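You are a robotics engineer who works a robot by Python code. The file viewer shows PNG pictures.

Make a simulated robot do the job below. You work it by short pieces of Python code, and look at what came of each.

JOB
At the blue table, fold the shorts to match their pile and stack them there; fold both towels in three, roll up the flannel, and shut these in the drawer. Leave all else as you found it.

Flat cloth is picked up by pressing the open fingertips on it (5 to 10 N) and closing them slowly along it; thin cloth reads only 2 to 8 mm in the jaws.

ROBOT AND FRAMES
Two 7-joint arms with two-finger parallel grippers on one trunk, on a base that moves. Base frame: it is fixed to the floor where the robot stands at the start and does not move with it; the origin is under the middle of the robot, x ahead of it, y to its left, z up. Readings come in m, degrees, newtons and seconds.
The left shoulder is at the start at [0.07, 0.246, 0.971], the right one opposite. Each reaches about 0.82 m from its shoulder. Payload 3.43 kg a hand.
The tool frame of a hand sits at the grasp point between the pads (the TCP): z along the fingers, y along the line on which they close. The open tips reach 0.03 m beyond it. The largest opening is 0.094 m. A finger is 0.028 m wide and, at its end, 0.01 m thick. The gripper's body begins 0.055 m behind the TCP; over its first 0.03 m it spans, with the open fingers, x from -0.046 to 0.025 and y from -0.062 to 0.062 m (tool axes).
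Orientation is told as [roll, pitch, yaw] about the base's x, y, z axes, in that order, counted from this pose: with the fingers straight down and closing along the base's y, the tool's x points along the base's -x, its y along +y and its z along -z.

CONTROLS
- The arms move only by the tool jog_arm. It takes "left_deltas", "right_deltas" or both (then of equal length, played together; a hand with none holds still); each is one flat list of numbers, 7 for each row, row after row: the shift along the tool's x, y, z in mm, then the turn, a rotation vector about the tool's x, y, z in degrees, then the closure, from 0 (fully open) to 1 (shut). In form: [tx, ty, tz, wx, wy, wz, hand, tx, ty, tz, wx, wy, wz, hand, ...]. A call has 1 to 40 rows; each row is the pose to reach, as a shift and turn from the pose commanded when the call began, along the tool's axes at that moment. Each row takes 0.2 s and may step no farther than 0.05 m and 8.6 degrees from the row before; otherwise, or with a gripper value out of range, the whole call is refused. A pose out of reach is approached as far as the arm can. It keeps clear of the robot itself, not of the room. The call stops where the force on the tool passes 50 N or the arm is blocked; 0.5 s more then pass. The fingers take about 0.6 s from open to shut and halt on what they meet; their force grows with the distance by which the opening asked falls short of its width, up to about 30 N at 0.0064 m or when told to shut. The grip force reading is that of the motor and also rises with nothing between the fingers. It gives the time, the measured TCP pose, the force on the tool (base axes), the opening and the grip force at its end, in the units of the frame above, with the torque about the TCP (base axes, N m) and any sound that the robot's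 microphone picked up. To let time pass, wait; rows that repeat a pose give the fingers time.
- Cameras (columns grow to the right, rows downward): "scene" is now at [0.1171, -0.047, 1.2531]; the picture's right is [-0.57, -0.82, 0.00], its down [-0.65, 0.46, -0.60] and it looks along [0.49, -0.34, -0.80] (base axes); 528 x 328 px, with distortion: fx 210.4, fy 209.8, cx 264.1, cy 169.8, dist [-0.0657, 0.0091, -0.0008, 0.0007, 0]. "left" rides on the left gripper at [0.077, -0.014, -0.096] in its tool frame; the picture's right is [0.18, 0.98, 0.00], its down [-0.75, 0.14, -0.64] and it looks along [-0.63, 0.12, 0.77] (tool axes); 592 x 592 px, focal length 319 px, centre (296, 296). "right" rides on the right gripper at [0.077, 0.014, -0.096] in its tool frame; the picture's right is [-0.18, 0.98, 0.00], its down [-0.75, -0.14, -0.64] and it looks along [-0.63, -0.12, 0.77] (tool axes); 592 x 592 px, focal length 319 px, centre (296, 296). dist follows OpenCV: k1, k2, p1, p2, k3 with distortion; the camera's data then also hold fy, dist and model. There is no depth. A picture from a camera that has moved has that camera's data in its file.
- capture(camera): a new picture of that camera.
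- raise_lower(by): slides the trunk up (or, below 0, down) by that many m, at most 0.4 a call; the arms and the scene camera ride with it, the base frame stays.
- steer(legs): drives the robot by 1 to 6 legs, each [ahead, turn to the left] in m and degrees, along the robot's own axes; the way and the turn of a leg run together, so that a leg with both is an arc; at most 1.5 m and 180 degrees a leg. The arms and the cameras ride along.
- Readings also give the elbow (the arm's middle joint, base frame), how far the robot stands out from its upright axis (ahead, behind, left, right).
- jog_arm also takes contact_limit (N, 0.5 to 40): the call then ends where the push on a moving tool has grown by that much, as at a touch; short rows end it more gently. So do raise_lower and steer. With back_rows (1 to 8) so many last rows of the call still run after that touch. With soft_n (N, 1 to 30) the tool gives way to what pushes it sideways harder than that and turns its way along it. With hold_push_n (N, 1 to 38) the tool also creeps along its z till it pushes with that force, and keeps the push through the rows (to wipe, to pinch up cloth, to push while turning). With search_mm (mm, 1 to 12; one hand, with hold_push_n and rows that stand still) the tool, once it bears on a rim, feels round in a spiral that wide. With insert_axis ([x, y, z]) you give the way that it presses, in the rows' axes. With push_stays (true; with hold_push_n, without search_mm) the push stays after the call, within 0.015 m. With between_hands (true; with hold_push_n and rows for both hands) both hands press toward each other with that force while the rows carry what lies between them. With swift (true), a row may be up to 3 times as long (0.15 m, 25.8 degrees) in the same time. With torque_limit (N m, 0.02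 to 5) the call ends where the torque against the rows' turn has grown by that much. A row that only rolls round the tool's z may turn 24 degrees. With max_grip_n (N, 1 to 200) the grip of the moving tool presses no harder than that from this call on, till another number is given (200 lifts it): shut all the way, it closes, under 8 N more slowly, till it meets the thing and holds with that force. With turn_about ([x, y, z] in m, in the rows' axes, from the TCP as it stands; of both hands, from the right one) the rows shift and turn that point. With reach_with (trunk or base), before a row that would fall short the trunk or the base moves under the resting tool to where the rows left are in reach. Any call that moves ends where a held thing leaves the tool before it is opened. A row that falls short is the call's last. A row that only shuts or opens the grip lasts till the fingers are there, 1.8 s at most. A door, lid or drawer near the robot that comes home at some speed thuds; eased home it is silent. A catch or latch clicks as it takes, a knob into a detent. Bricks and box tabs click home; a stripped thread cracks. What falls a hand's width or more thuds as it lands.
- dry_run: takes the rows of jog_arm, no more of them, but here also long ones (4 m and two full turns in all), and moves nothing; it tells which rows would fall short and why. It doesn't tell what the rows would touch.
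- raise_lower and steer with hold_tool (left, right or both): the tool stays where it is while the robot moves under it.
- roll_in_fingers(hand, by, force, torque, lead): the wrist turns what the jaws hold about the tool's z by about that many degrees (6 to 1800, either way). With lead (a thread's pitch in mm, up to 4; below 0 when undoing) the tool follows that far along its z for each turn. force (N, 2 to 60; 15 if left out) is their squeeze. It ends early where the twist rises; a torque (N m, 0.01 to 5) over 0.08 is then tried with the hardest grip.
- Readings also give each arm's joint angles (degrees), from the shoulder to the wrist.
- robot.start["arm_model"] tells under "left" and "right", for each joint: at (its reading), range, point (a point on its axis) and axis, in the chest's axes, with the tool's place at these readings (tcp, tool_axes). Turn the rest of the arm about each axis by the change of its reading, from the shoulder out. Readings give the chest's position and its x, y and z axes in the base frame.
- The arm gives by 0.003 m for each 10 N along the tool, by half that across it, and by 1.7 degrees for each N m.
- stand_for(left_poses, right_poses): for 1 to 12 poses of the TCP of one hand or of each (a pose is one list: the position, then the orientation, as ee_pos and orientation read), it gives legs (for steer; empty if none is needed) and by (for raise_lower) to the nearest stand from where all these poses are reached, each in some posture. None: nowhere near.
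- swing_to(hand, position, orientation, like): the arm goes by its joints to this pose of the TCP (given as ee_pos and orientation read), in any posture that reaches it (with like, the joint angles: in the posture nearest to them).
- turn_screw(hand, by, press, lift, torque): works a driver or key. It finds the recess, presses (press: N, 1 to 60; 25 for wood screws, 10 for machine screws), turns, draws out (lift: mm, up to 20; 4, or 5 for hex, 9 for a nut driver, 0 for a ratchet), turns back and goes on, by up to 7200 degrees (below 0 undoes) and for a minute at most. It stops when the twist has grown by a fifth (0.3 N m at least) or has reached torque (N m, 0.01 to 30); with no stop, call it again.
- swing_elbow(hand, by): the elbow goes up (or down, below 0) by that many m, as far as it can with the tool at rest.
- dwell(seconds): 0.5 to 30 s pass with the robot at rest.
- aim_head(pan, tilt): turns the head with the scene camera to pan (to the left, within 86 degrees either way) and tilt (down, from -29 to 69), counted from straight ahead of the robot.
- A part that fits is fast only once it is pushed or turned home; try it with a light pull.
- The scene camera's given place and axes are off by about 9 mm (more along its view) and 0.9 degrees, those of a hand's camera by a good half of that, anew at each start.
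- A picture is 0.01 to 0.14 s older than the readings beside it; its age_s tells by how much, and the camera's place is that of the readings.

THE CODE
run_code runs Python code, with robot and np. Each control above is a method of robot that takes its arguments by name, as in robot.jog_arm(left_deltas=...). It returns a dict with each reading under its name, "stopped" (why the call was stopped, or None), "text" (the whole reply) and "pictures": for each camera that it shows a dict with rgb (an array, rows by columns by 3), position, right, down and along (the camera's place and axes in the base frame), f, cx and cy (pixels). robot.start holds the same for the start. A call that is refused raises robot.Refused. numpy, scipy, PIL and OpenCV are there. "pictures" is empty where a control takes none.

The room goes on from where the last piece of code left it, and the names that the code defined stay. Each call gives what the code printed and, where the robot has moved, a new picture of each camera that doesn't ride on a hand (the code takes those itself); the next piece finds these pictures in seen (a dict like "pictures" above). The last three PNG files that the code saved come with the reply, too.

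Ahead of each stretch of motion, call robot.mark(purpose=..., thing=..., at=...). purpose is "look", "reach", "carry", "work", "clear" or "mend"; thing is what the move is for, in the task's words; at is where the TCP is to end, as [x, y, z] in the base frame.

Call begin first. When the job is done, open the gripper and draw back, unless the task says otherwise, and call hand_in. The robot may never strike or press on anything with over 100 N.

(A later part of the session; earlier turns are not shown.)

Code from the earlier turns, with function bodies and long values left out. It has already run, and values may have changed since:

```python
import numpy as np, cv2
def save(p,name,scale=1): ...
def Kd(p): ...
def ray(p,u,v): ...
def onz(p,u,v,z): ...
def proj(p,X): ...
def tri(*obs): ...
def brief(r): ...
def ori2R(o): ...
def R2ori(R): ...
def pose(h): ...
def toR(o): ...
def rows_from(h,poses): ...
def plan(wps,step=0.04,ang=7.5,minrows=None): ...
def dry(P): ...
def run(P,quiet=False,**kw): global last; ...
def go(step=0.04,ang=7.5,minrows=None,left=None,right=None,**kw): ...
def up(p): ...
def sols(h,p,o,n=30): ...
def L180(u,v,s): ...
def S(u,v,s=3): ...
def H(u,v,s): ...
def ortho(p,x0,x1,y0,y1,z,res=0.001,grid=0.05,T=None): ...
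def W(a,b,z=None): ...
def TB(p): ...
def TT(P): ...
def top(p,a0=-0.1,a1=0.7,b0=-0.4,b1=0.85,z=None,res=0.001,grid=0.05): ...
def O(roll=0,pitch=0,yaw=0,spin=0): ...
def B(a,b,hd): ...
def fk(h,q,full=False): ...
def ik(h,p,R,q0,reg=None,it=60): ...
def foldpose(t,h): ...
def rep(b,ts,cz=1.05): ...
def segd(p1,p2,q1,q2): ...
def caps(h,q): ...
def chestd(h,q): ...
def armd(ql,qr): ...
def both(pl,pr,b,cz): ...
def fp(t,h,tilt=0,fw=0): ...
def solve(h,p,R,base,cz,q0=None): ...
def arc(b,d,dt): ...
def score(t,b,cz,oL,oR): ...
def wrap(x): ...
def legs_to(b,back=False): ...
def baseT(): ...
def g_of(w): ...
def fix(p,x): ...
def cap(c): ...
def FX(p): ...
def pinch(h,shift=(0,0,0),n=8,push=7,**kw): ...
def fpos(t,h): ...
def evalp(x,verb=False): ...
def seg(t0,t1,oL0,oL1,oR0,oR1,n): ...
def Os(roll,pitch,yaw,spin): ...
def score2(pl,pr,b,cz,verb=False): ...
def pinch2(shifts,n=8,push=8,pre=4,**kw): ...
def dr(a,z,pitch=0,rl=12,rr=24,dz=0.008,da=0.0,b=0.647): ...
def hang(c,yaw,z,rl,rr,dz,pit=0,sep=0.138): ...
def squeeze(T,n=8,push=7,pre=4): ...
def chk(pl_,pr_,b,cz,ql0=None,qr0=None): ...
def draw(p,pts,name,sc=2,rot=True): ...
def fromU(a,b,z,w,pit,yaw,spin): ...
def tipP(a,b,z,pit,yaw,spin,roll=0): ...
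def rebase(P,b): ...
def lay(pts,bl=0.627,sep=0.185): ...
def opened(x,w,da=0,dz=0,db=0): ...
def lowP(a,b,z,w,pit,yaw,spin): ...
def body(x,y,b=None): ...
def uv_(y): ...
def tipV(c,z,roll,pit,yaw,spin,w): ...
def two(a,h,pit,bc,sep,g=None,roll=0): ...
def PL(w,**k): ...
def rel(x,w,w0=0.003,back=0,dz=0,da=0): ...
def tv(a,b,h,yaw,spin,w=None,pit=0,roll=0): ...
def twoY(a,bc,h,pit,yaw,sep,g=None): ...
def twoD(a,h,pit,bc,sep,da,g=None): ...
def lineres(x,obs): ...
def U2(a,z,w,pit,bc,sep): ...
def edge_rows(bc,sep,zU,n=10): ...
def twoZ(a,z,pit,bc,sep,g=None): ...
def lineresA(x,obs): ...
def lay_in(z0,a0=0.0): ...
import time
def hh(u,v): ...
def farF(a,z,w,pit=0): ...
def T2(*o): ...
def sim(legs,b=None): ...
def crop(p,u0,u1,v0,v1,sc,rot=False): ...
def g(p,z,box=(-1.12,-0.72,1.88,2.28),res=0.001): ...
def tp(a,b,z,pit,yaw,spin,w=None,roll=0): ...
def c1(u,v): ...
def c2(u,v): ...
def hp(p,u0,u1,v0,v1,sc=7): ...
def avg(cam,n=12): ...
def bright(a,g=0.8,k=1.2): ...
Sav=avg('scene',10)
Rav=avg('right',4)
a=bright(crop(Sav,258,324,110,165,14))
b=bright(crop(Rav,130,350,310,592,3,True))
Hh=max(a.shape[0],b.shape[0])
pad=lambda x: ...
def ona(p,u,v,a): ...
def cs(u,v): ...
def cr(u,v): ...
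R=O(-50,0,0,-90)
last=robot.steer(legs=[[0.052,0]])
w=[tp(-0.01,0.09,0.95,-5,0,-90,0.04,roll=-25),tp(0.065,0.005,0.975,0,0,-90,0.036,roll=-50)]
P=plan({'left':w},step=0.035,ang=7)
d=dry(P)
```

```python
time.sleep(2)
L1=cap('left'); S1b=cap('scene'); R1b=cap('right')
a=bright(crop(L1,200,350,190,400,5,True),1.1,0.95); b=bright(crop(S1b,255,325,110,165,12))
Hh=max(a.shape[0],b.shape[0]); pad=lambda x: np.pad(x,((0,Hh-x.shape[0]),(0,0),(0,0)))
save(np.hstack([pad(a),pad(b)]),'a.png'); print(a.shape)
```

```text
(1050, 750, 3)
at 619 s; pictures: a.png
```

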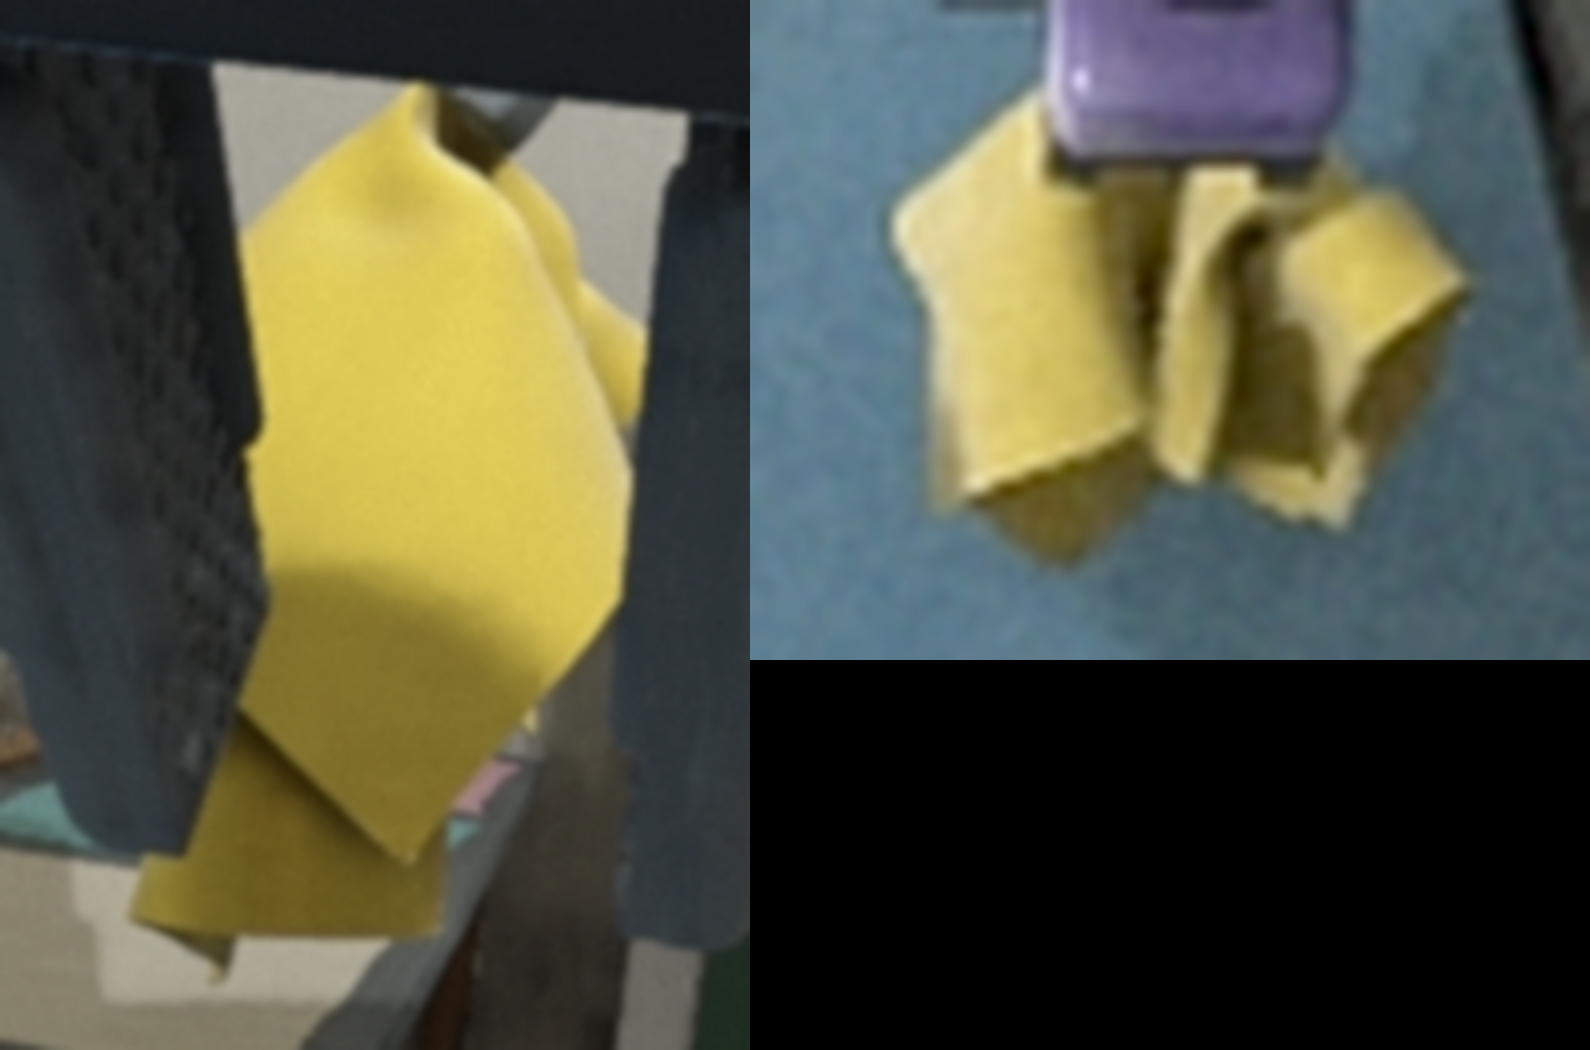

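```python
def cl(u,v): return 591-(200+(u+0.5)/5-0.5),591-(190+(v+0.5)/5-0.5)
def cs(u,v): return 255+(u-750+0.5)/12-0.5,110+(v+0.5)/12-0.5
for p1,p2 in [((410,862),(935,512)),((628,590),(1135,425)),((440,932),(1060,570)),((215,982),(1338,528)),((530,725),(1190,480))]:
    X,e=tri((L1,*cl(*p1)),(S1b,*cs(*p2))); print(p1,TB(X).round(3),round(e[0],4))
pR,RR=pose('right'); tipR=pR+0.03*RR[:,2]; print('right tip',TB(tipR))
for yw in (60,90):
    P=plan({'right':[tp(0.11,-0.13,1.075,-32,yw/2,90),tp(0.12,-0.13,1.08,-32,yw,90)]},step=0.03,ang=7); dry(P)
```

```text
(410, 862) [ 0.083 -0.095  0.944] 0.0005
(628, 590) [ 0.061 -0.141  0.993] 0.0061
(440, 932) [ 0.08  -0.128  0.926] 0.0
(215, 982) [ 0.137 -0.214  0.882] 0.0031
(530, 725) [ 0.074 -0.158  0.963] 0.0036
right tip [ 0.099 -0.135  1.069]
DRY 10 rows: every row is in reach
DRY 14 rows: every row is in reach
at 619 s; pictures: scene
```

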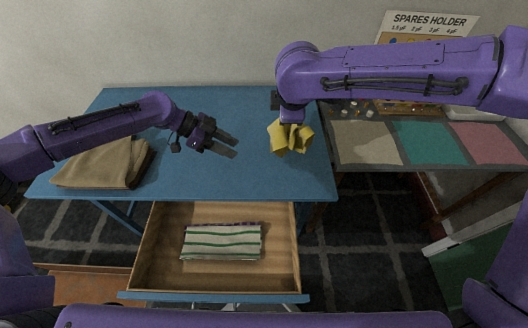

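```python
robot.mark(purpose='reach',thing='flannel (a corner)',at=[float(x) for x in W(0.083,-0.09,0.975)])
P=plan({'right':[tp(0.125,-0.125,1.08,-32,55,90)],'left':[tp(0.08,-0.035,0.975,0,0,-90,0.03,roll=-72)]},step=0.02,ang=6); d=dry(P)
if 'short' not in d['text']:
    run(P); time.sleep(2.5)
    L1=cap('left'); S1b=cap('scene'); R1b=cap('right')
    a=bright(crop(L1,170,380,190,420,4,True),1.0,1.0); b=bright(crop(S1b,230,320,110,175,10))
    Hh=max(a.shape[0],b.shape[0]); pad=lambda x: np.pad(x,((0,Hh-x.shape[0]),(0,0),(0,0)))
    save(np.hstack([pad(a),pad(b)]),'a.png'); print(a.shape)
```

```text
DRY 10 rows: every row is in reach
stopped None; time_s 622.1; 
left [0.5693, -0.3528, 0.9841] [-0.5, -71.8, -94.1] F [0.7, 2.9, 0.3] open 0.0289 grip 0.1 q [82.7, 48.6, 82.3, 89.9, -3.6, -53.5, -76.5]
right [0.5944, -0.4863, 1.1054] [-32.3, -0.2, 140.5] F [0.4, -1.1, 1.1] open 0.002 grip 26.4 q [115.7, 37.0, 75.0, 92.4, -49.1, -68.1, -74.4]
base [0.0202, -0.3752, -4.9] chest [0.023, -0.373, 1.1533] out [0.63, 0.27, 0.52, 0.47] head [0.0, 55.0]
EXTRA ["left joints allow a turn about the tool's z of: [130.0, -280.0]", "right joints allow a turn about the tool's z of: [320.0, -110.0]"]
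(920, 840, 3)
at 624 s; pictures: scene, a.png
```

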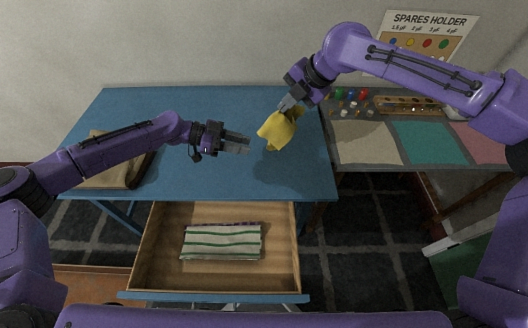

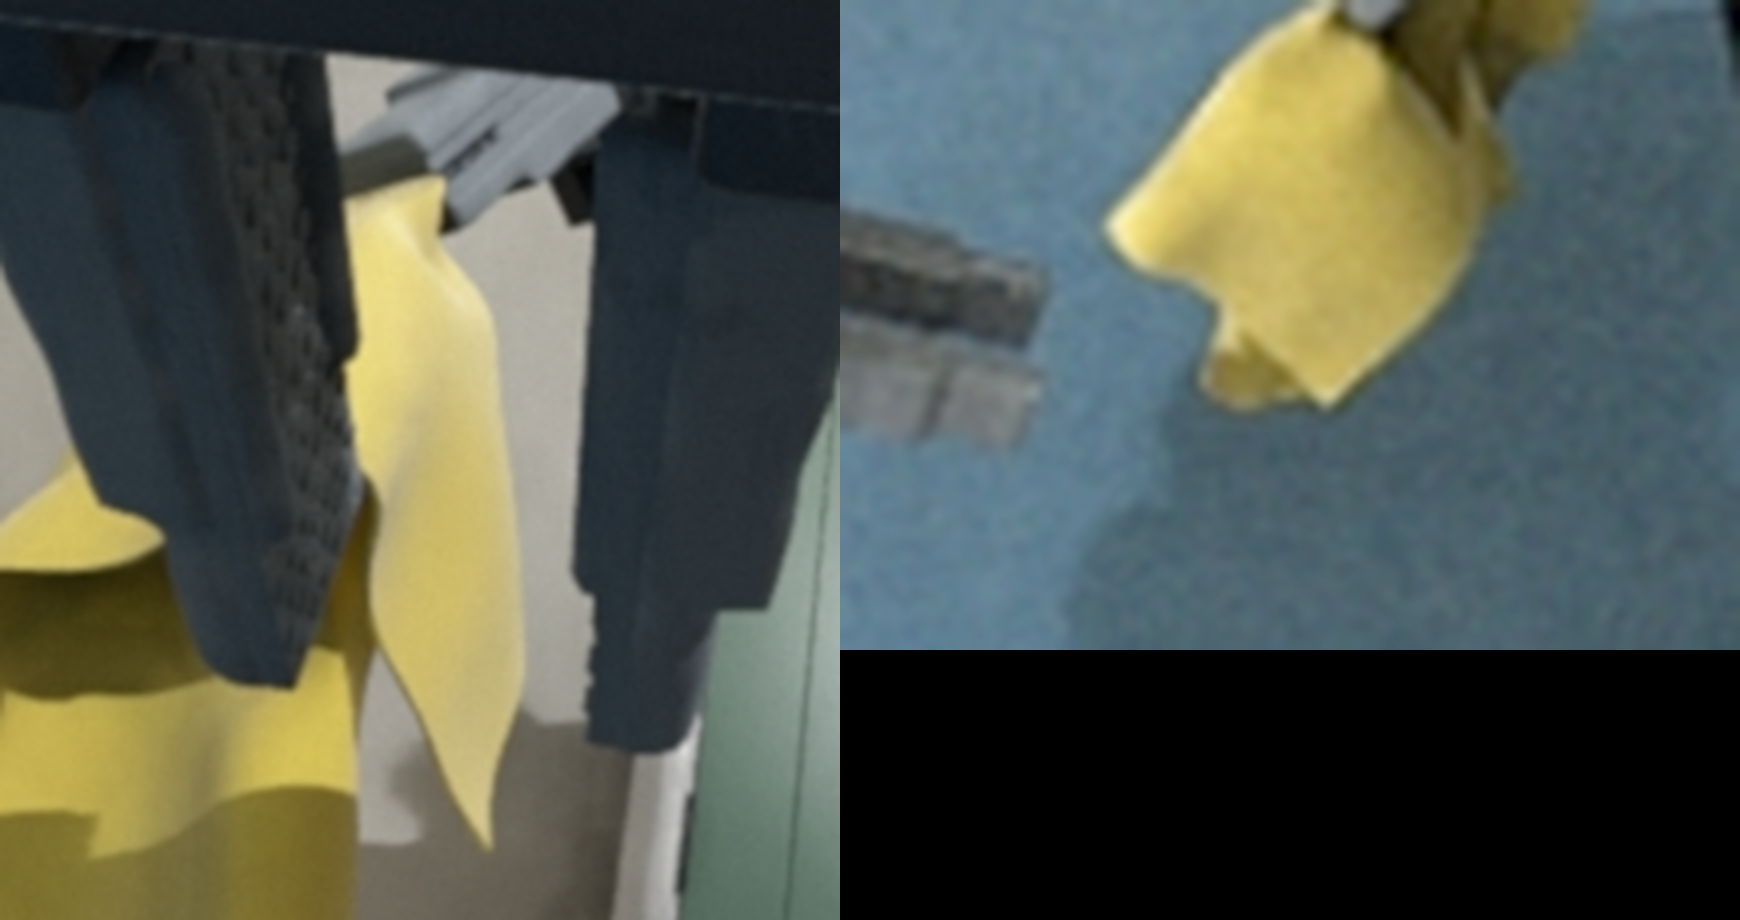

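```python
def cl(u,v): return 591-(170+(u+0.5)/4-0.5),591-(190+(v+0.5)/4-0.5)
def cs(u,v): return 230+(u-840+0.5)/10-0.5,110+(v+0.5)/10-0.5
X,e=tri((L1,*cl(490,850)),(S1b,*cs(1330,410))); C1=TB(X); print('C1',C1,e)
def edge3(pa,fa,La,pb,fb,Lb):
    "points of polyline La (picture a) matched to the nearest epipolar point of polyline Lb"
    Lb=np.array(Lb,float); D=np.vstack([np.linspace(Lb[i],Lb[i+1],40) for i in range(len(Lb)-1)]); out=[]
    for q in La:
        c=[tri((pa,*fa(*q)),(pb,*fb(*d))) for d in D]; k=int(np.argmin([x[1][0] for x in c])); out.append(np.r_[TB(c[k][0]),c[k][1][0]])
    return np.array(out)
print(edge3(L1,cl,[(450,775),(410,700),(378,630),(372,560)],S1b,cs,[(1330,410),(1260,345),(1200,292),(1140,270),(1105,230)]))
print(edge3(L1,cl,[(497,780),(515,720),(524,650)],S1b,cs,[(1330,410),(1400,345),(1450,295),(1480,230)]))
for rl in (-115,-130):
    P=plan({'right':[tp(0.125,-0.11,1.20,-32,55,90)],'left':[tp(0.085,-0.085,1.07,0,0,-90,0.03,roll=rl)]},step=0.02,ang=6); d=dry(P)
    print(chk(P['left'][-1][:2],P['right'][-1][:2],baseT(),1.154))
```

```text
C1 [ 0.081 -0.121  0.955] [0.00014153732794521356, 0.00014153732794551608]
[[ 0.088 -0.107  0.965  0.   ]
 [ 0.095 -0.095  0.973  0.   ]
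 [ 0.1   -0.084  0.981  0.   ]
 [ 0.101 -0.072  0.989  0.   ]]
[[ 0.082 -0.13   0.968  0.   ]
 [ 0.082 -0.138  0.98   0.   ]
 [ 0.083 -0.148  0.995  0.   ]]
DRY 8 rows: every row is in reach
(0.0, 0.0, np.float64(0.202), np.float64(0.153), np.float64(0.182), array([  94.,   31.,   54.,   81., -146.,   84.,   13.]), array([135.,  25.,  64.,  78., -23., -75., -81.]))
DRY 10 rows: every row is in reach
(0.0, 0.0, np.float64(0.189), np.float64(0.153), np.float64(0.195), array([  83.,   26.,   61.,   73., -148.,   99.,    4.]), array([135.,  25.,  64.,  78., -23., -75., -81.]))
at 624 s; pictures: scene
```

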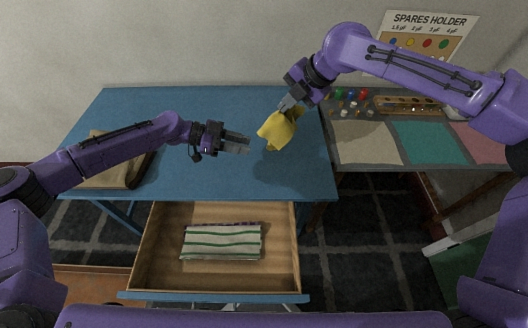

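```python
dC=np.array([0.0,0.02,0.15]); C=C1+dC
def lgrip(C,back,rl=-142,w=0.026,da=0.005,ov=0.021,xo=0.013):
    e=np.radians(-rl-90); f=np.array([0,-np.cos(e),np.sin(e)]); x=np.array([0,-np.sin(e),-np.cos(e)])
    t=C-xo*x+(ov-back)*f+np.array([da,0,0]); return tp(t[0],t[1],t[2],0,0,-90,w,roll=rl)
robot.mark(purpose='reach',thing='flannel (a corner)',at=[float(x) for x in lgrip(C,0)[0]])
P=plan({'right':[tp(0.125,-0.115,1.17,-32,55,90),tp(0.125,-0.105,1.23,-32,55,90)],'left':[tp(0.083,-0.04,1.035,0,0,-90,0.028,roll=-110),lgrip(C,0.045)]},step=0.02,ang=6); d=dry(P)
if 'short' not in d['text']:
    run(P); time.sleep(2.5)
    L1=cap('left'); S1b=cap('scene'); R1b=cap('right')
    a=bright(crop(L1,170,380,190,420,4,True),0.9,1.0); b=bright(crop(S1b,220,320,50,140,9))
    Hh=max(a.shape[0],b.shape[0]); pad=lambda x: np.pad(x,((0,Hh-x.shape[0]),(0,0),(0,0)))
    save(np.hstack([pad(a),pad(b)]),'a.png'); print(a.shape,proj(S1b,W(*C)[None]),591-proj(L1,W(*C)[None]))
```

```text
DRY 13 rows: every row is in reach
stopped None; time_s 627.3; 
left [0.5712, -0.4037, 1.0701] [-179.8, -37.7, 85.5] F [0.5, 5.4, -3.2] open 0.0258 grip 0.0 q [47.0, 22.2, 117.3, 70.7, 46.3, -84.8, -103.6]
right [0.5967, -0.4652, 1.2556] [-31.8, 0.0, 140.4] F [0.4, -1.4, -0.3] open 0.002 grip 26.2 q [125.5, 26.2, 81.8, 73.3, -31.7, -89.0, -70.1]
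base [0.0202, -0.3752, -4.9] chest [0.0233, -0.3729, 1.1542] out [0.63, 0.27, 0.41, 0.42] head [0.0, 55.0]
EXTRA ["left joints allow a turn about the tool's z of: [80.0, -280.0]", "right joints allow a turn about the tool's z of: [290.0, -130.0]"]
(920, 840, 3) [[273.971 110.451]] [[296.585 395.24 ]]
at 628 s; pictures: scene, a.png
```

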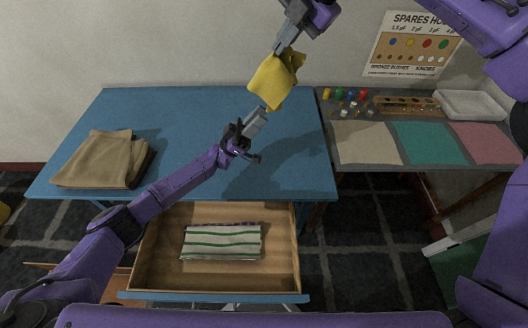

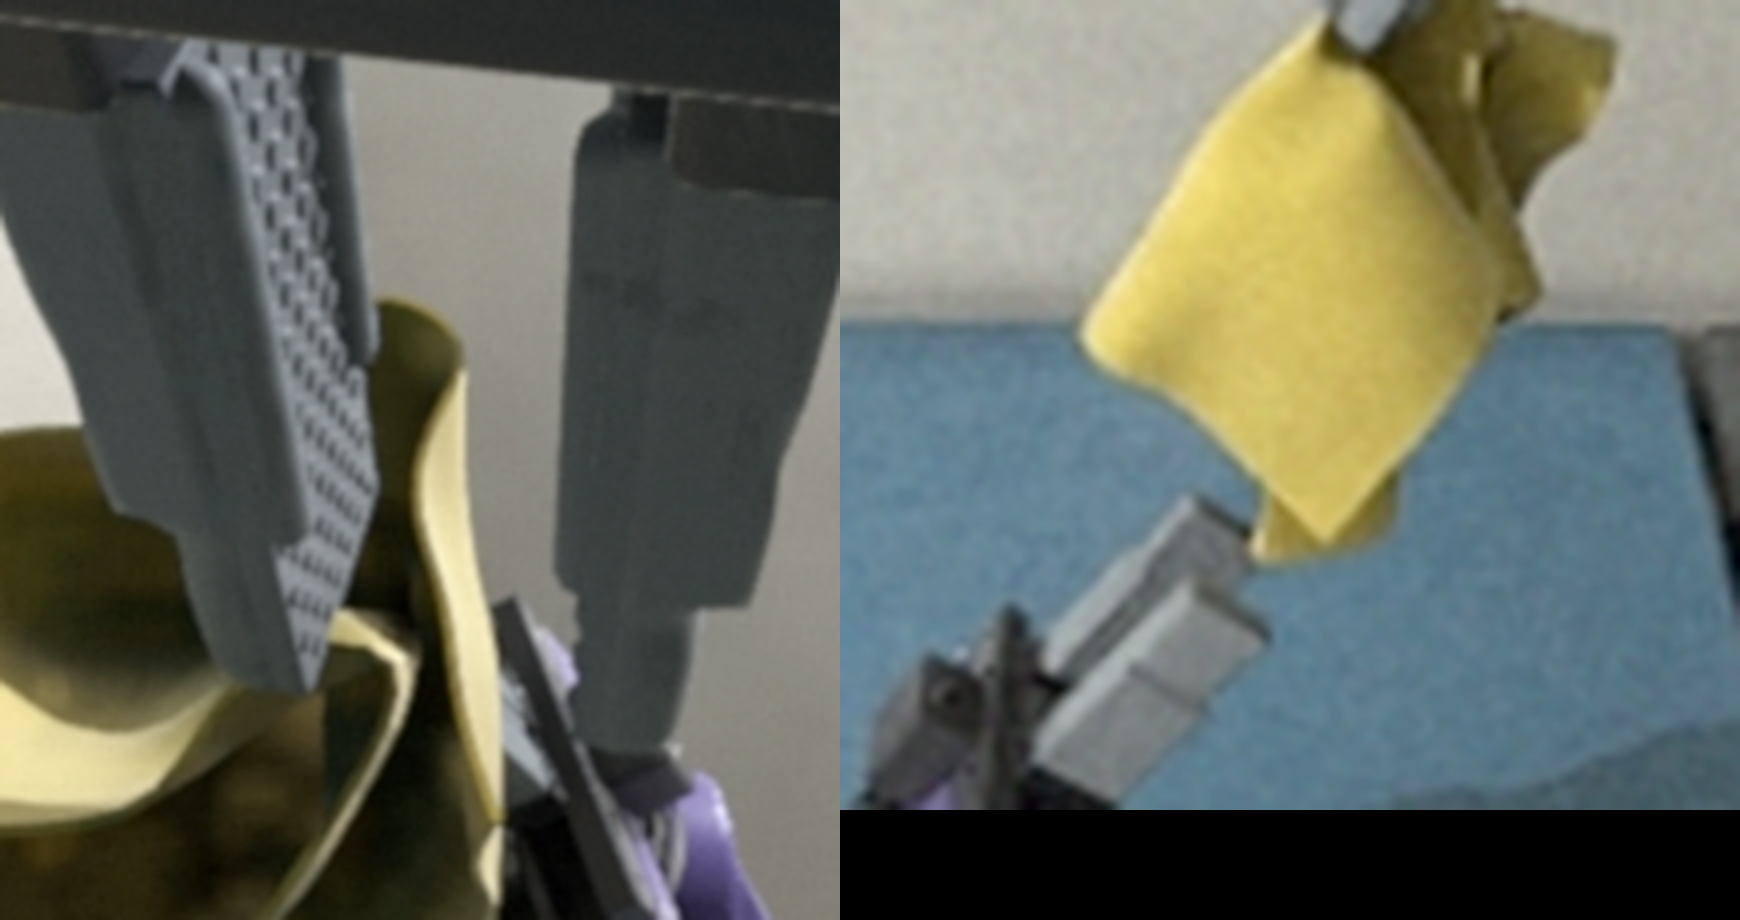

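```python
def cs(u,v): return 220+(u-840+0.5)/9-0.5,50+(v+0.5)/9-0.5
for p1,p2 in [((500,825),(1328,543)),((412,660),(1255,555)),((275,920),(1390,540))]:
    X,e=tri((L1,*cl(*p1)),(S1b,*cs(*p2))); print(p1,TB(X).round(4),round(e[0],4))
print(edge3(L1,cl,[(470,720),(447,620),(420,520),(418,450)],S1b,cs,[(1328,543),(1250,468),(1170,395),(1100,365)]))
print(edge3(L1,cl,[(405,700),(385,760),(340,840)],S1b,cs,[(1255,555),(1300,562),(1390,540)]))
print(edge3(L1,cl,[(400,630),(350,612)],S1b,cs,[(1255,555),(1265,490)]))
p,R=pose('left'); print('tip',TB(p+0.03*R[:,2]),'goal',TB(lgrip(C,0)[0]+0.03*R[:,2]),last['left_elbow'])
```

```text
(500, 825) [ 0.082 -0.101  1.106] 0.0006
(412, 660) [ 0.093 -0.081  1.093] 0.0006
(275, 920) [ 0.103 -0.116  1.092] 0.0033
[[ 0.088 -0.091  1.112  0.   ]
 [ 0.094 -0.08   1.12   0.   ]
 [ 0.101 -0.068  1.128  0.   ]
 [ 0.104 -0.058  1.136  0.   ]]
[[ 0.093 -0.086  1.092  0.   ]
 [ 0.094 -0.092  1.09   0.   ]
 [ 0.097 -0.102  1.09   0.   ]]
[[ 0.098 -0.082  1.111  0.001]
 [ 0.099 -0.079  1.088  0.002]]
tip [ 0.086 -0.076  1.094] goal [ 0.086 -0.103  1.13 ] [0.333, -0.067, 0.975]
at 628 s; pictures: none, as the robot has not moved
```

```python
C=np.array([0.082,-0.101,1.106])
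w=[lgrip(C,0.042,w=0.021,da=-0.005,xo=0.0),lgrip(C,0.025,w=0.021,da=-0.005,xo=-0.016),lgrip(C,0.002,w=0.021,da=-0.004,xo=-0.017),lgrip(C,0.0,w=0.021,da=-0.002,xo=0.0),lgrip(C,0.0,w=0.021,da=0.001,xo=0.013)]
P=plan({'left':w},step=0.009); d=dry(P)
if 'short' not in d['text']:
    run(P); time.sleep(1)
    L1=cap('left'); S1b=cap('scene')
    a=bright(crop(L1,170,380,190,420,4,True),0.8,1.0); b=bright(crop(S1b,220,320,50,140,9))
    Hh=max(a.shape[0],b.shape[0]); pad=lambda x: np.pad(x,((0,Hh-x.shape[0]),(0,0),(0,0)))
    save(np.hstack([pad(a),pad(b)]),'a.png')
```

```text
DRY 12 rows: every row is in reach
stopped None; time_s 630.7; 
left [0.5655, -0.4314, 1.1071] [-179.8, -38.3, 85.5] F [0.6, 5.0, -2.8] open 0.0207 grip 0.0 q [49.9, 21.2, 116.8, 75.0, 44.9, -76.4, -108.0]
right [0.5967, -0.4654, 1.2555] [-31.8, 0.0, 140.4] F [0.4, -1.4, -0.1] open 0.002 grip 26.8 q [125.5, 26.2, 81.8, 73.4, -31.8, -88.9, -70.1]
base [0.0202, -0.3752, -4.9] chest [0.0233, -0.3729, 1.1542] out [0.63, 0.27, 0.41, 0.42] head [0.0, 55.0]
EXTRA ["left joints allow a turn about the tool's z of: [80.0, -290.0]"]
at 632 s; pictures: scene, a.png
```

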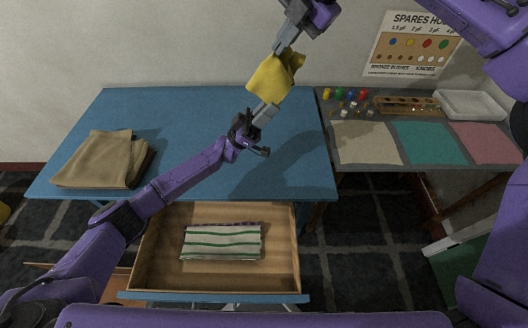

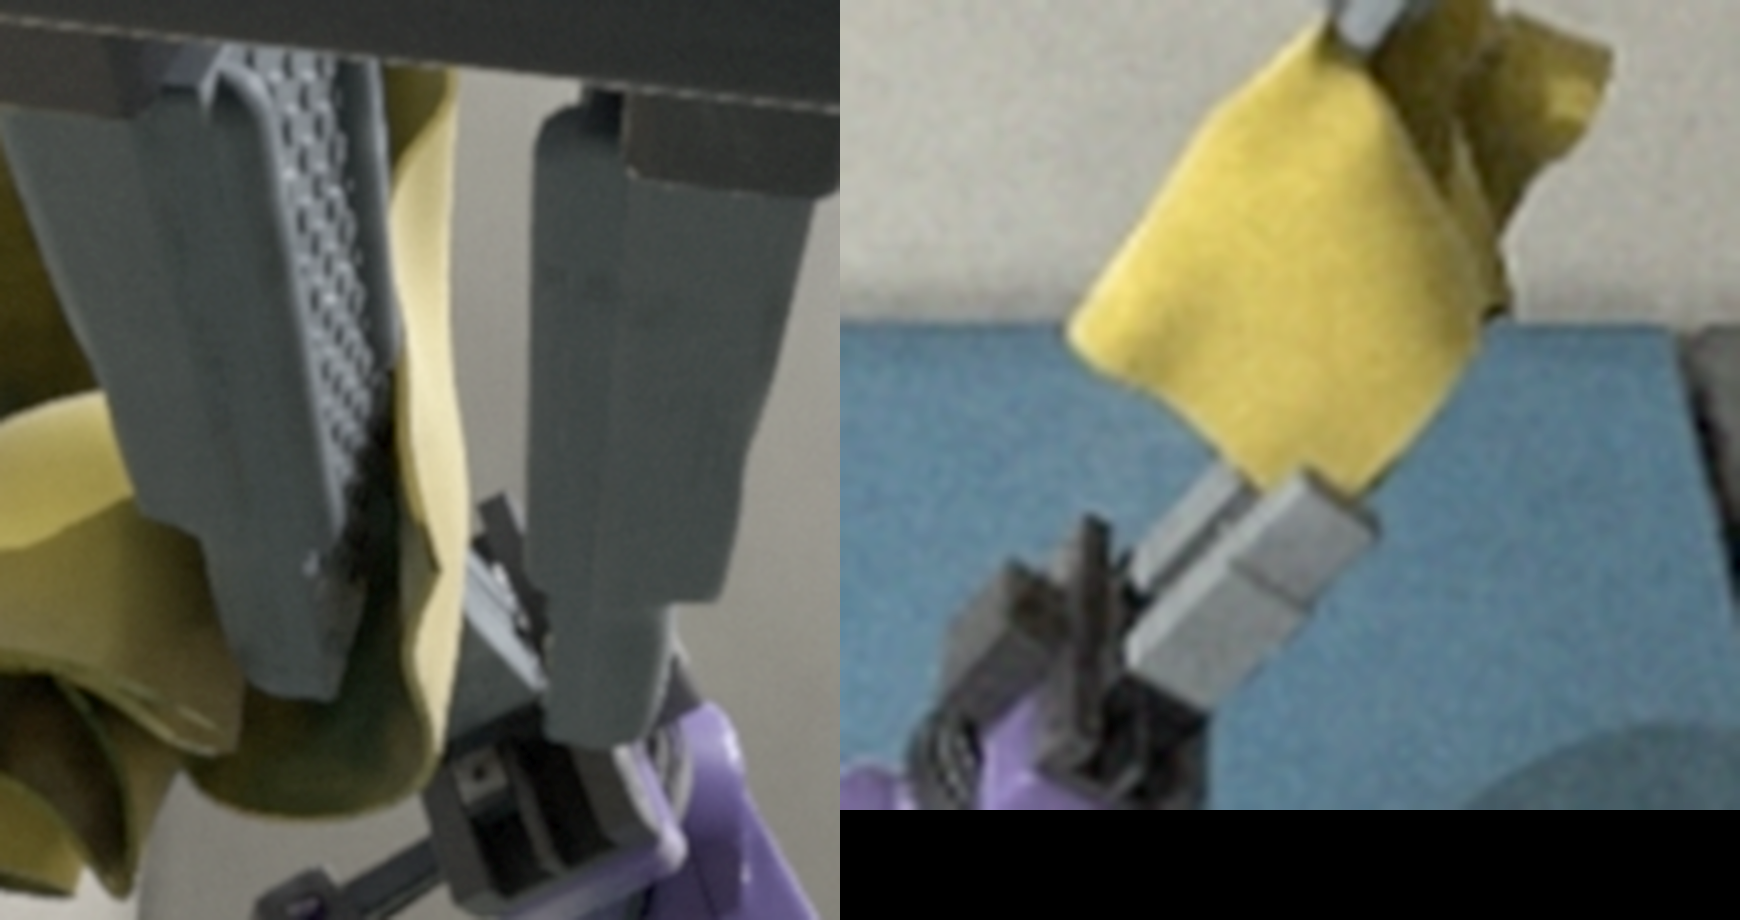

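```python
def side(h,a,b,z,phi,th,w=None,yaw=0):
    "fingertips at (a,b,z), pointing inward and phi below level; th: spin about +b from camera-up"
    R=O(-(90-phi),0,yaw,90+th) if h=='left' else O(90-phi,0,-yaw,-90-th)
    return (W(a,b,z)-0.03*R[:,2],R,None if w is None else (1.0 if w==0 else g_of(w)))
g0=lgrip(C,-0.002,w=0.021,da=0.002)
P=plan({'left':[g0,(None,None,1.0),(None,None,1.0)]},minrows=[1,3,2]); run(P,quiet=True); print(last['stopped'],last['left_opening'],last['left_grasp_force'])
wl=[side('left',0.085,-0.075,1.15,-28,-150,0),side('left',0.085,-0.04,1.17,0,-90,0),side('left',0.085,-0.03,1.175,5,-70,0),side('left',0.085,-0.01,1.19,15,-30,0),side('left',0.09,0.0,1.20,20,0,0)]
wr=[tp(0.135,-0.13,1.215,-32,55,90),tp(0.15,-0.12,1.175,-32,55,90),tp(0.15,-0.125,1.165,-32,55,90,0.03),tp(0.135,-0.18,1.19,-32,58,90,0.03),tp(0.10,-0.22,1.17,-32,65,90,0.03)]
P=plan({'left':wl,'right':wr},step=0.02,ang=8); d=dry(P)
```

```text
None 0.002 29.0
DRY 27 rows: left hand would fall short: row 27 (row 27: joint 3, 7 at its end (1 is at the shoulder); short by 0.001 m and 23.0 degrees; another posture of the arm reaches the last pose; with reach_with the robot looks for a place from which the rows are in reach)
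at 635 s; pictures: scene
```

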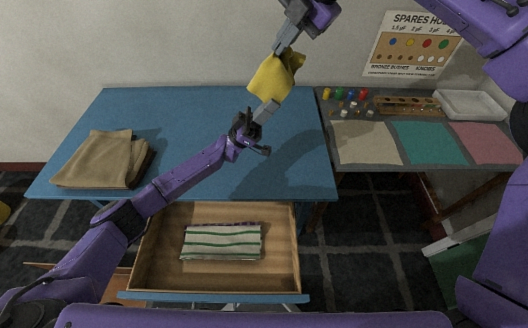

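```python
q=np.array(last['left_joint angles']); bb=last['robot x, y, heading']
for i,(p,R,g_) in enumerate(P['left']):
    q,e=solve('left',p,R,bb,1.154,q)
    if i%3==2: print(i,q.round(0),round(e,4),fk('left',q,True)[2][3].round(2))
print(fk('left',last['left_joint angles'],True)[2].round(3),fk('left',last['left_joint angles'])[0])
```

```text
2 [ 59.  34. 110.  84.  42. -64. -89.] 0.0002 [ 0.29  0.38 -0.12]
5 [ 70.  43. 101.  90.  38. -58. -65.] 0.0001 [ 0.29  0.42 -0.07]
8 [ 81.  49.  92.  94.  34. -51. -41.] 0.0002 [ 0.28  0.44 -0.03]
11 [ 95.  51.  82.  94.  30. -52. -11.] 0.0002 [0.28 0.45 0.01]
14 [105.  50.  73.  92.  27. -58.  17.] 0.0001 [0.27 0.45 0.05]
17 [114.  50.  66.  91.  27. -60.  41.] 0.0001 [0.27 0.45 0.07]
20 [122.  48.  59.  91.  27. -62.  65.] 0.0001 [0.26 0.45 0.1 ]
23 [128.  46.  53.  88.  28. -66.  89.] 0.0001 [0.25 0.44 0.12]
26 [133.  42.  47.  85.  31. -70. 114.] 0.0001 [0.25 0.43 0.14]
[[ 0.07   0.177  0.   ]
 [ 0.07   0.246  0.   ]
 [ 0.133  0.276 -0.052]
 [ 0.294  0.321 -0.169]
 [ 0.386  0.263 -0.19 ]
 [ 0.548  0.103 -0.196]
 [ 0.548  0.069 -0.153]] [ 0.548 -0.013 -0.046]
at 635 s; pictures: none, as the robot has not moved
```

```python
wl=[side('left',0.085,-0.075,1.14,-28,-150,0),side('left',0.085,-0.04,1.15,0,-90,0),side('left',0.085,-0.03,1.15,5,-72,0),side('left',0.085,-0.01,1.15,12,-45,0),side('left',0.09,0.0,1.15,16,-28,0)]
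wr=[tp(0.135,-0.13,1.205,-32,55,90),tp(0.15,-0.12,1.155,-32,55,90),tp(0.15,-0.125,1.14,-32,55,90,0.03),tp(0.135,-0.18,1.16,-32,58,90,0.03),tp(0.11,-0.22,1.12,-32,65,90,0.03)]
P=plan({'left':wl,'right':wr},step=0.02,ang=8,minrows=[1,1,4,1,1]); d=dry(P)
if 'short' not in d['text']:
    robot.mark(purpose='work',thing='flannel (open it out by a corner)',at=[float(x) for x in wl[-1][0]])
    run(P); time.sleep(2.5)
    L1=cap('left'); S1b=cap('scene'); R1b=cap('right')
    save(bright(np.hstack([up(L1),up(R1b)]),0.9,1.0),'h.png',1.4); save(bright(crop(S1b,170,330,50,190,7)),'s.png')
```

```text
DRY 26 rows: every row is in reach
stopped None; time_s 640.3; 
left [0.5813, -0.3173, 1.1594] [-58.2, 57.9, 23.4] F [0.3, 2.9, 0.1] open 0.002 grip 28.8 q [124.8, 47.0, 51.7, 89.9, 28.3, -64.7, 78.0]
right [0.5761, -0.5826, 1.1459] [-31.8, 0.4, 150.9] F [0.4, -0.5, 0.1] open 0.0303 grip 0.1 q [115.2, 49.6, 81.2, 90.7, -36.2, -84.4, -91.1]
base [0.0202, -0.3752, -4.9] chest [0.0232, -0.3733, 1.1543] out [0.64, 0.27, 0.52, 0.52] head [0.0, 55.0]
EXTRA ["left joints allow a turn about the tool's z of: [300.0, -110.0]", "right joints allow a turn about the tool's z of: [320.0, -90.0]"]
at 643 s; pictures: scene, h.png, s.png
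```

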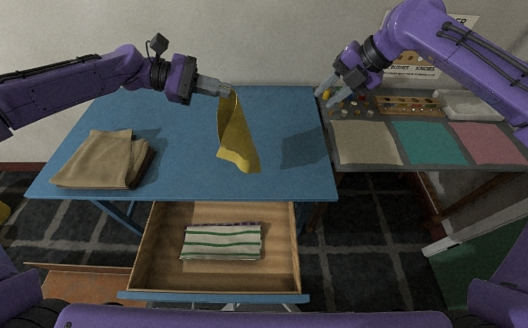

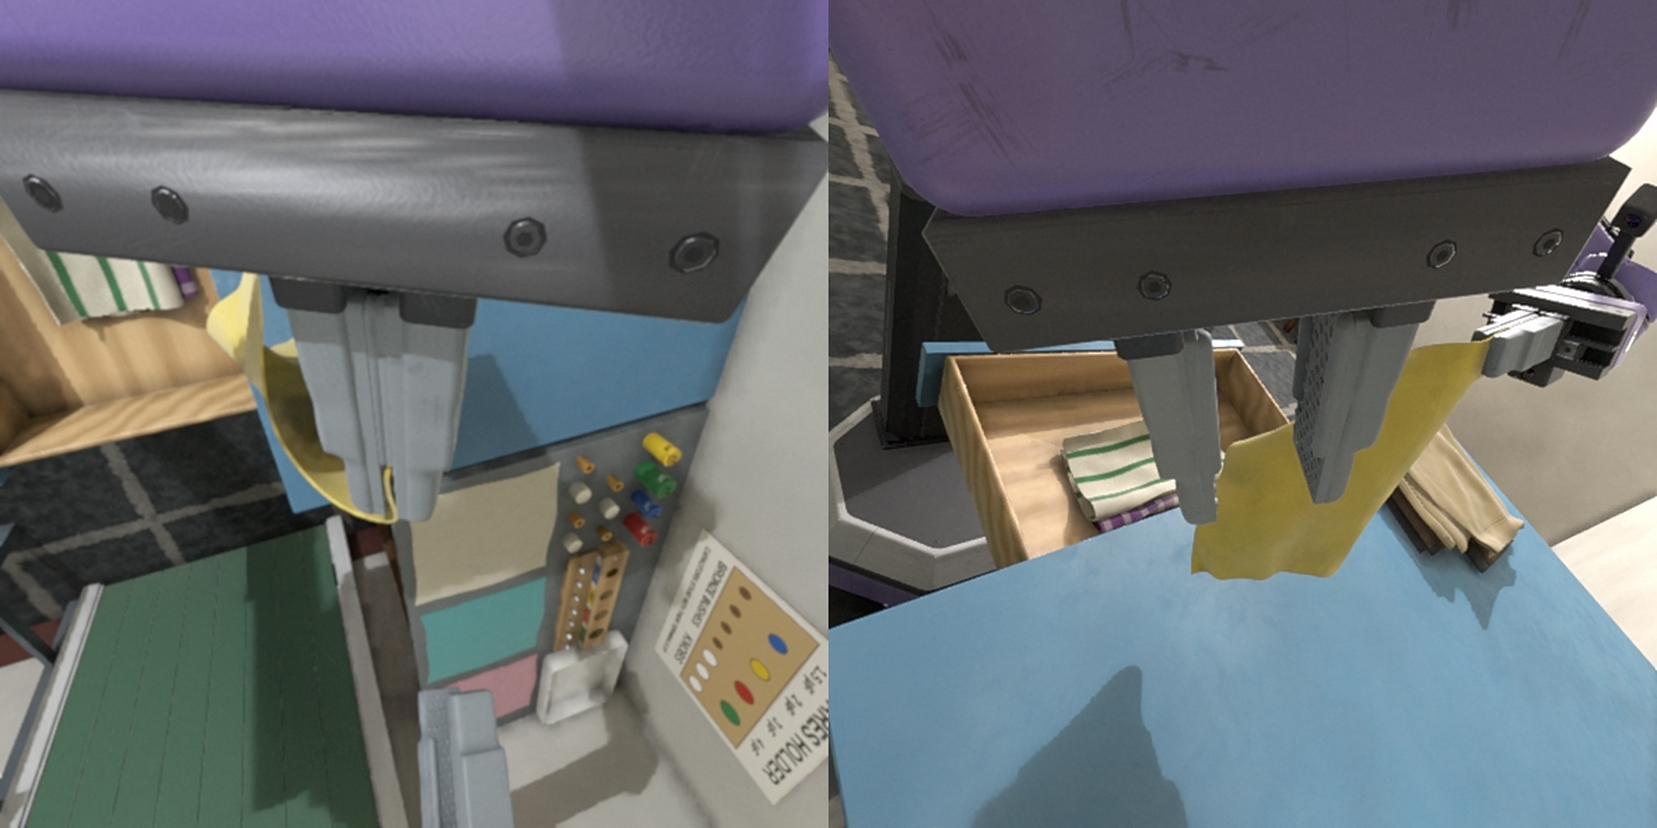

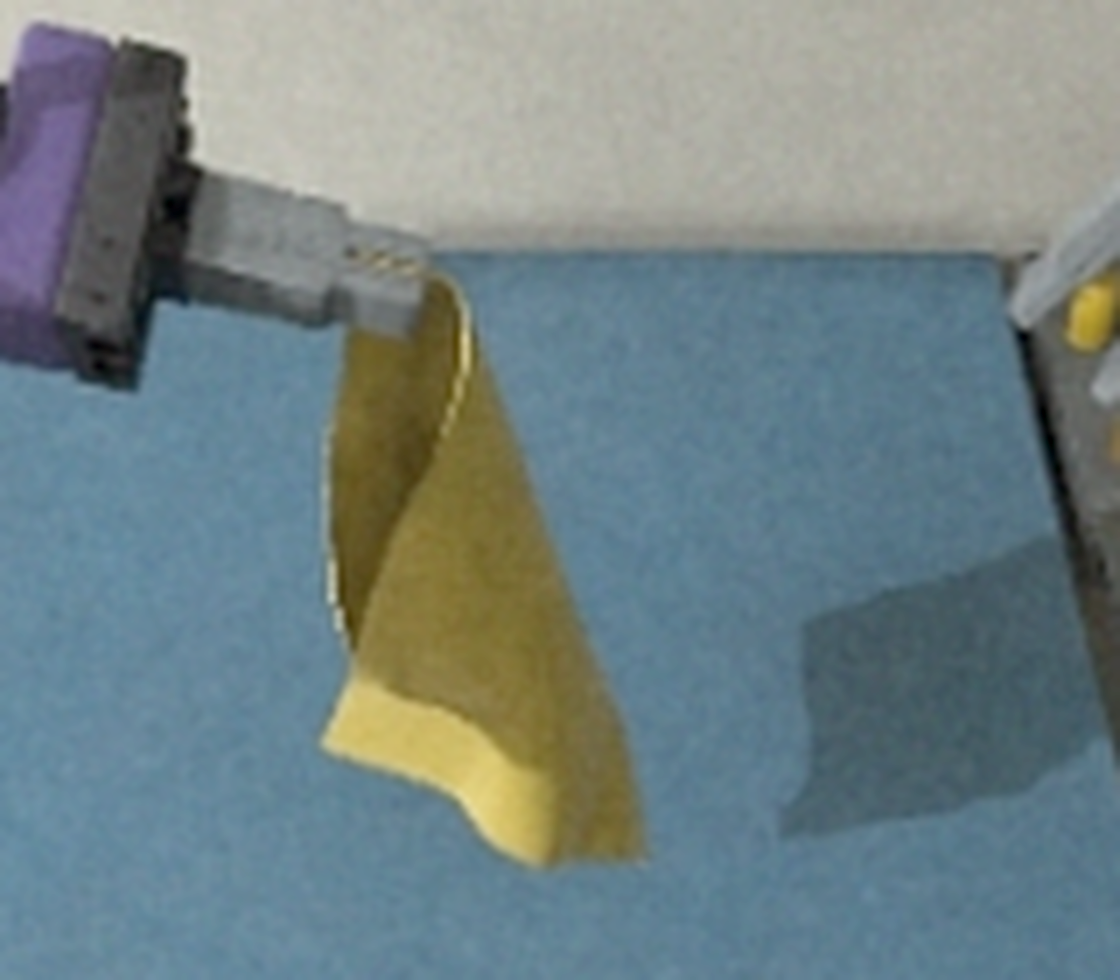

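```python
L1=cap('left'); S1b=cap('scene'); R1b=cap('right')
a=bright(crop(R1b,240,480,220,430,4,True),0.9,1.0); b=bright(crop(L1,130,300,180,390,4,True),1.0,1.0)
save(np.hstack([a,b]),'a.png'); save(bright(crop(S1b,205,275,80,180,10)),'s.png')
def cs(u,v): return S(u+170*7,v+50*7,7)
def hr(u,v): return H(u-829,v,1.4)
def hl(u,v): return H(u,v,1.4)
for o in [((S1b,*cs(322,745)),(R1b,*hr(1228,447))),((S1b,*cs(650,860)),(R1b,*hr(1192,573))),((S1b,*cs(322,745)),(L1,*hl(207,322)))]:
    X,e=tri(*o); print(TB(X).round(3),np.round(e,4))
p,R=pose('left'); print(TB(p+0.03*R[:,2]))
```

```text
[0.018 0.022 0.949] [0.052 0.052]
[ 0.081 -0.071  0.841] [0.001 0.001]
[0.015 0.033 1.021] [0.017 0.017]
[0.089 0.001 1.151]
at 646 s; pictures: a.png, s.png
```

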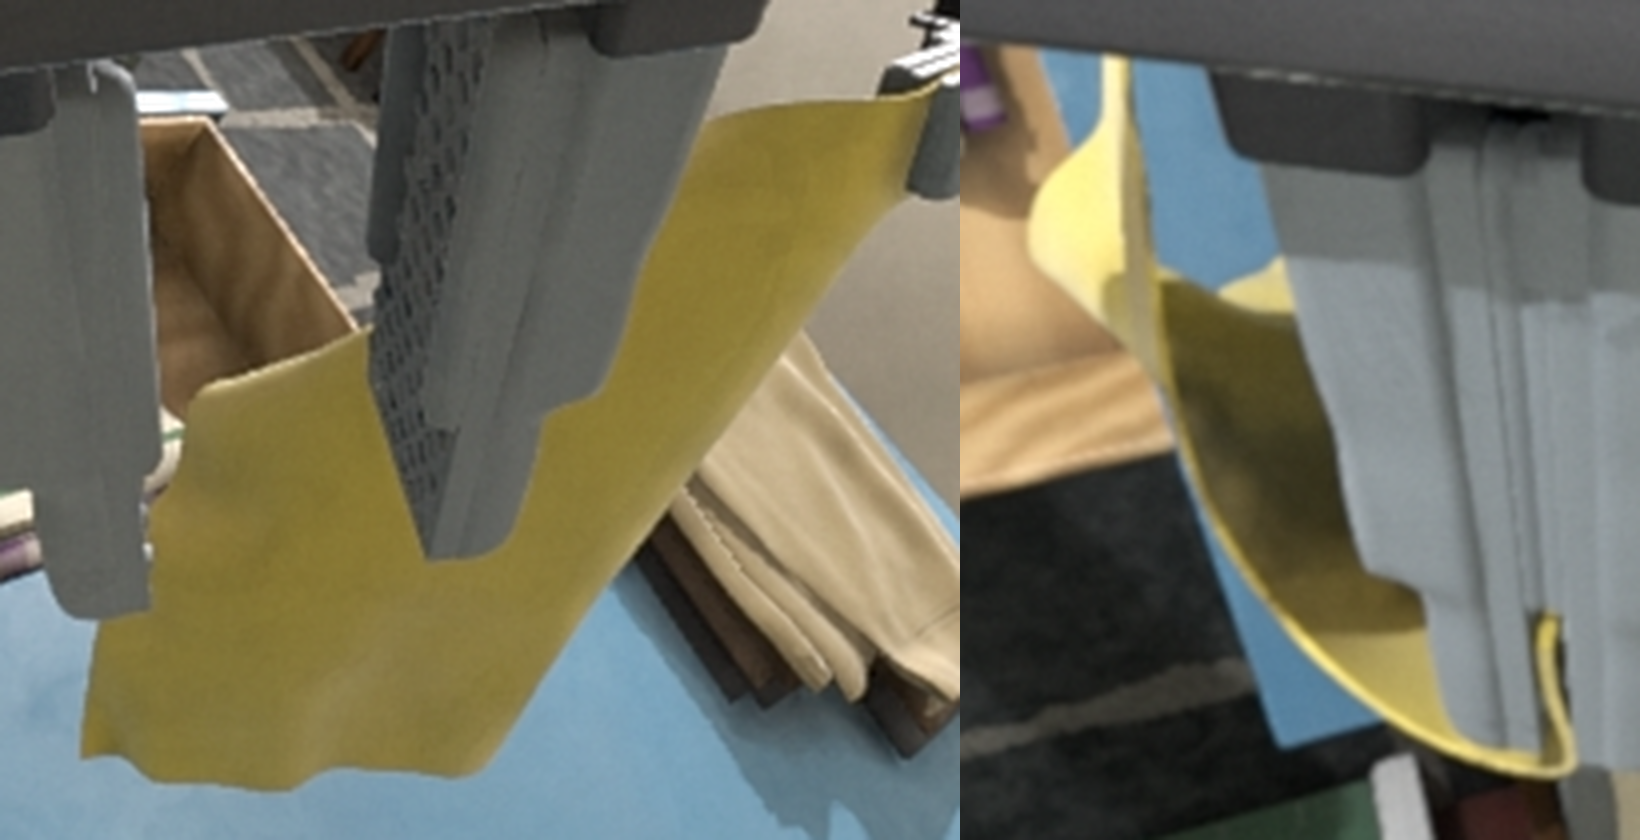

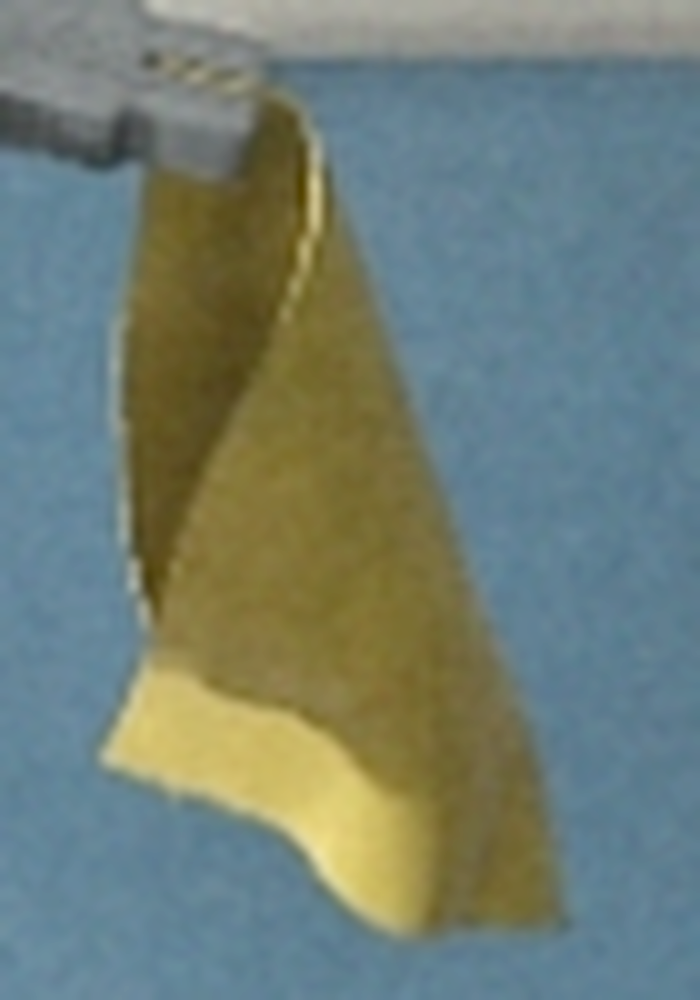

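```python
def cs(u,v): return 205+(u+0.5)/10-0.5,80+(v+0.5)/10-0.5
def cl(u,v): return 591-(130+(u-960+0.5)/4-0.5),591-(180+(v+0.5)/4-0.5)
def cr(u,v): return 591-(240+(u+0.5)/4-0.5),591-(220+(v+0.5)/4-0.5)
E=edge3(L1,cl,[(1500,765),(1400,725),(1300,640),(1220,530),(1170,380),(1150,260),(1135,150),(1125,65)],S1b,cs,[(260,90),(310,130),(318,200),(285,320),(215,460),(160,630),(150,660),(102,760)])
print(E)
for a in (0.0,0.02,0.04,0.06):
    X=ona(S1b,*cs(102,760),a); print(X, np.linalg.norm(X-np.array([0.089,0.015,1.165])), 'left px',(591-proj(L1,W(*X)[None])[0]-[130,180])*4+[960,0],'right px',(591-proj(R1b,W(*X)[None])[0]-[240,220])*4)
print(edge3(R1b,cr,[(205,388),(150,520),(100,630),(85,755)],S1b,cs,[(102,760),(200,805),(290,835),(350,905),(410,938),(570,925)]))
```

```text
[[ 0.075 -0.013  1.15   0.   ]
 [ 0.065 -0.012  1.14   0.   ]
 [ 0.055 -0.007  1.126  0.   ]
 [ 0.048  0.002  1.111  0.   ]
 [ 0.045  0.014  1.089  0.   ]
 [ 0.045  0.022  1.067  0.   ]
 [ 0.045  0.032  1.044  0.   ]
 [ 0.045  0.039  1.023  0.   ]]
[0.    0.047 1.027] 0.16717899958521085 left px [812.789  70.362] right px [463.981 195.48 ]
[0.02  0.054 1.003] 0.1804626715231802 left px [951.287 -30.479] right px [465.908 281.691]
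[0.04  0.062 0.979] 0.1981500609864636 left px [1067.379 -115.007] right px [467.733 363.363]
[0.06  0.069 0.955] 0.21917762310345448 left px [1166.095 -186.882] right px [469.465 440.845]
[[ 0.006 -0.025  0.942  0.   ]
 [ 0.032 -0.046  0.907  0.   ]
 [ 0.054 -0.066  0.88   0.   ]
 [ 0.082 -0.066  0.84   0.   ]]
at 646 s; pictures: none, as the robot has not moved
```

```python
wl=[side('left',0.13,0.01,1.18,35,-12,0,yaw=15),side('left',0.15,0.01,1.20,58,0,0,yaw=35)]
P=plan({'left':wl},step=0.02,ang=6); d=dry(P)
if 'short' not in d['text']:
    robot.mark(purpose='work',thing='flannel (open it out by a corner)',at=[float(x) for x in wl[-1][0]])
    run(P); time.sleep(3)
    L1=cap('left'); S1b=cap('scene'); R1b=cap('right')
    save(bright(np.hstack([up(L1),up(R1b)]),0.9,1.0),'h.png',1.4); save(bright(crop(S1b,170,330,20,160,7)),'s.png')
```

```text
DRY 13 rows: every row is in reach
stopped None; time_s 649.4; 
left [0.6322, -0.3282, 1.2246] [0.1, 32.2, 120.6] F [0.7, 2.8, 0.8] open 0.002 grip 29.1 q [152.9, 9.5, 23.3, 74.8, 21.3, -67.9, 156.4]
right [0.5756, -0.5818, 1.1458] [-31.7, 0.3, 150.9] F [1.1, -1.3, 0.8] open 0.0303 grip 0.0 q [115.3, 49.6, 81.2, 90.9, -36.2, -84.5, -90.9]
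base [0.0202, -0.3752, -4.9] chest [0.0233, -0.373, 1.1538] out [0.64, 0.27, 0.35, 0.52] head [0.0, 55.0]
EXTRA ["left joints allow a turn about the tool's z of: [360.0, -20.0]"]
at 653 s; pictures: scene, h.png, s.png
```

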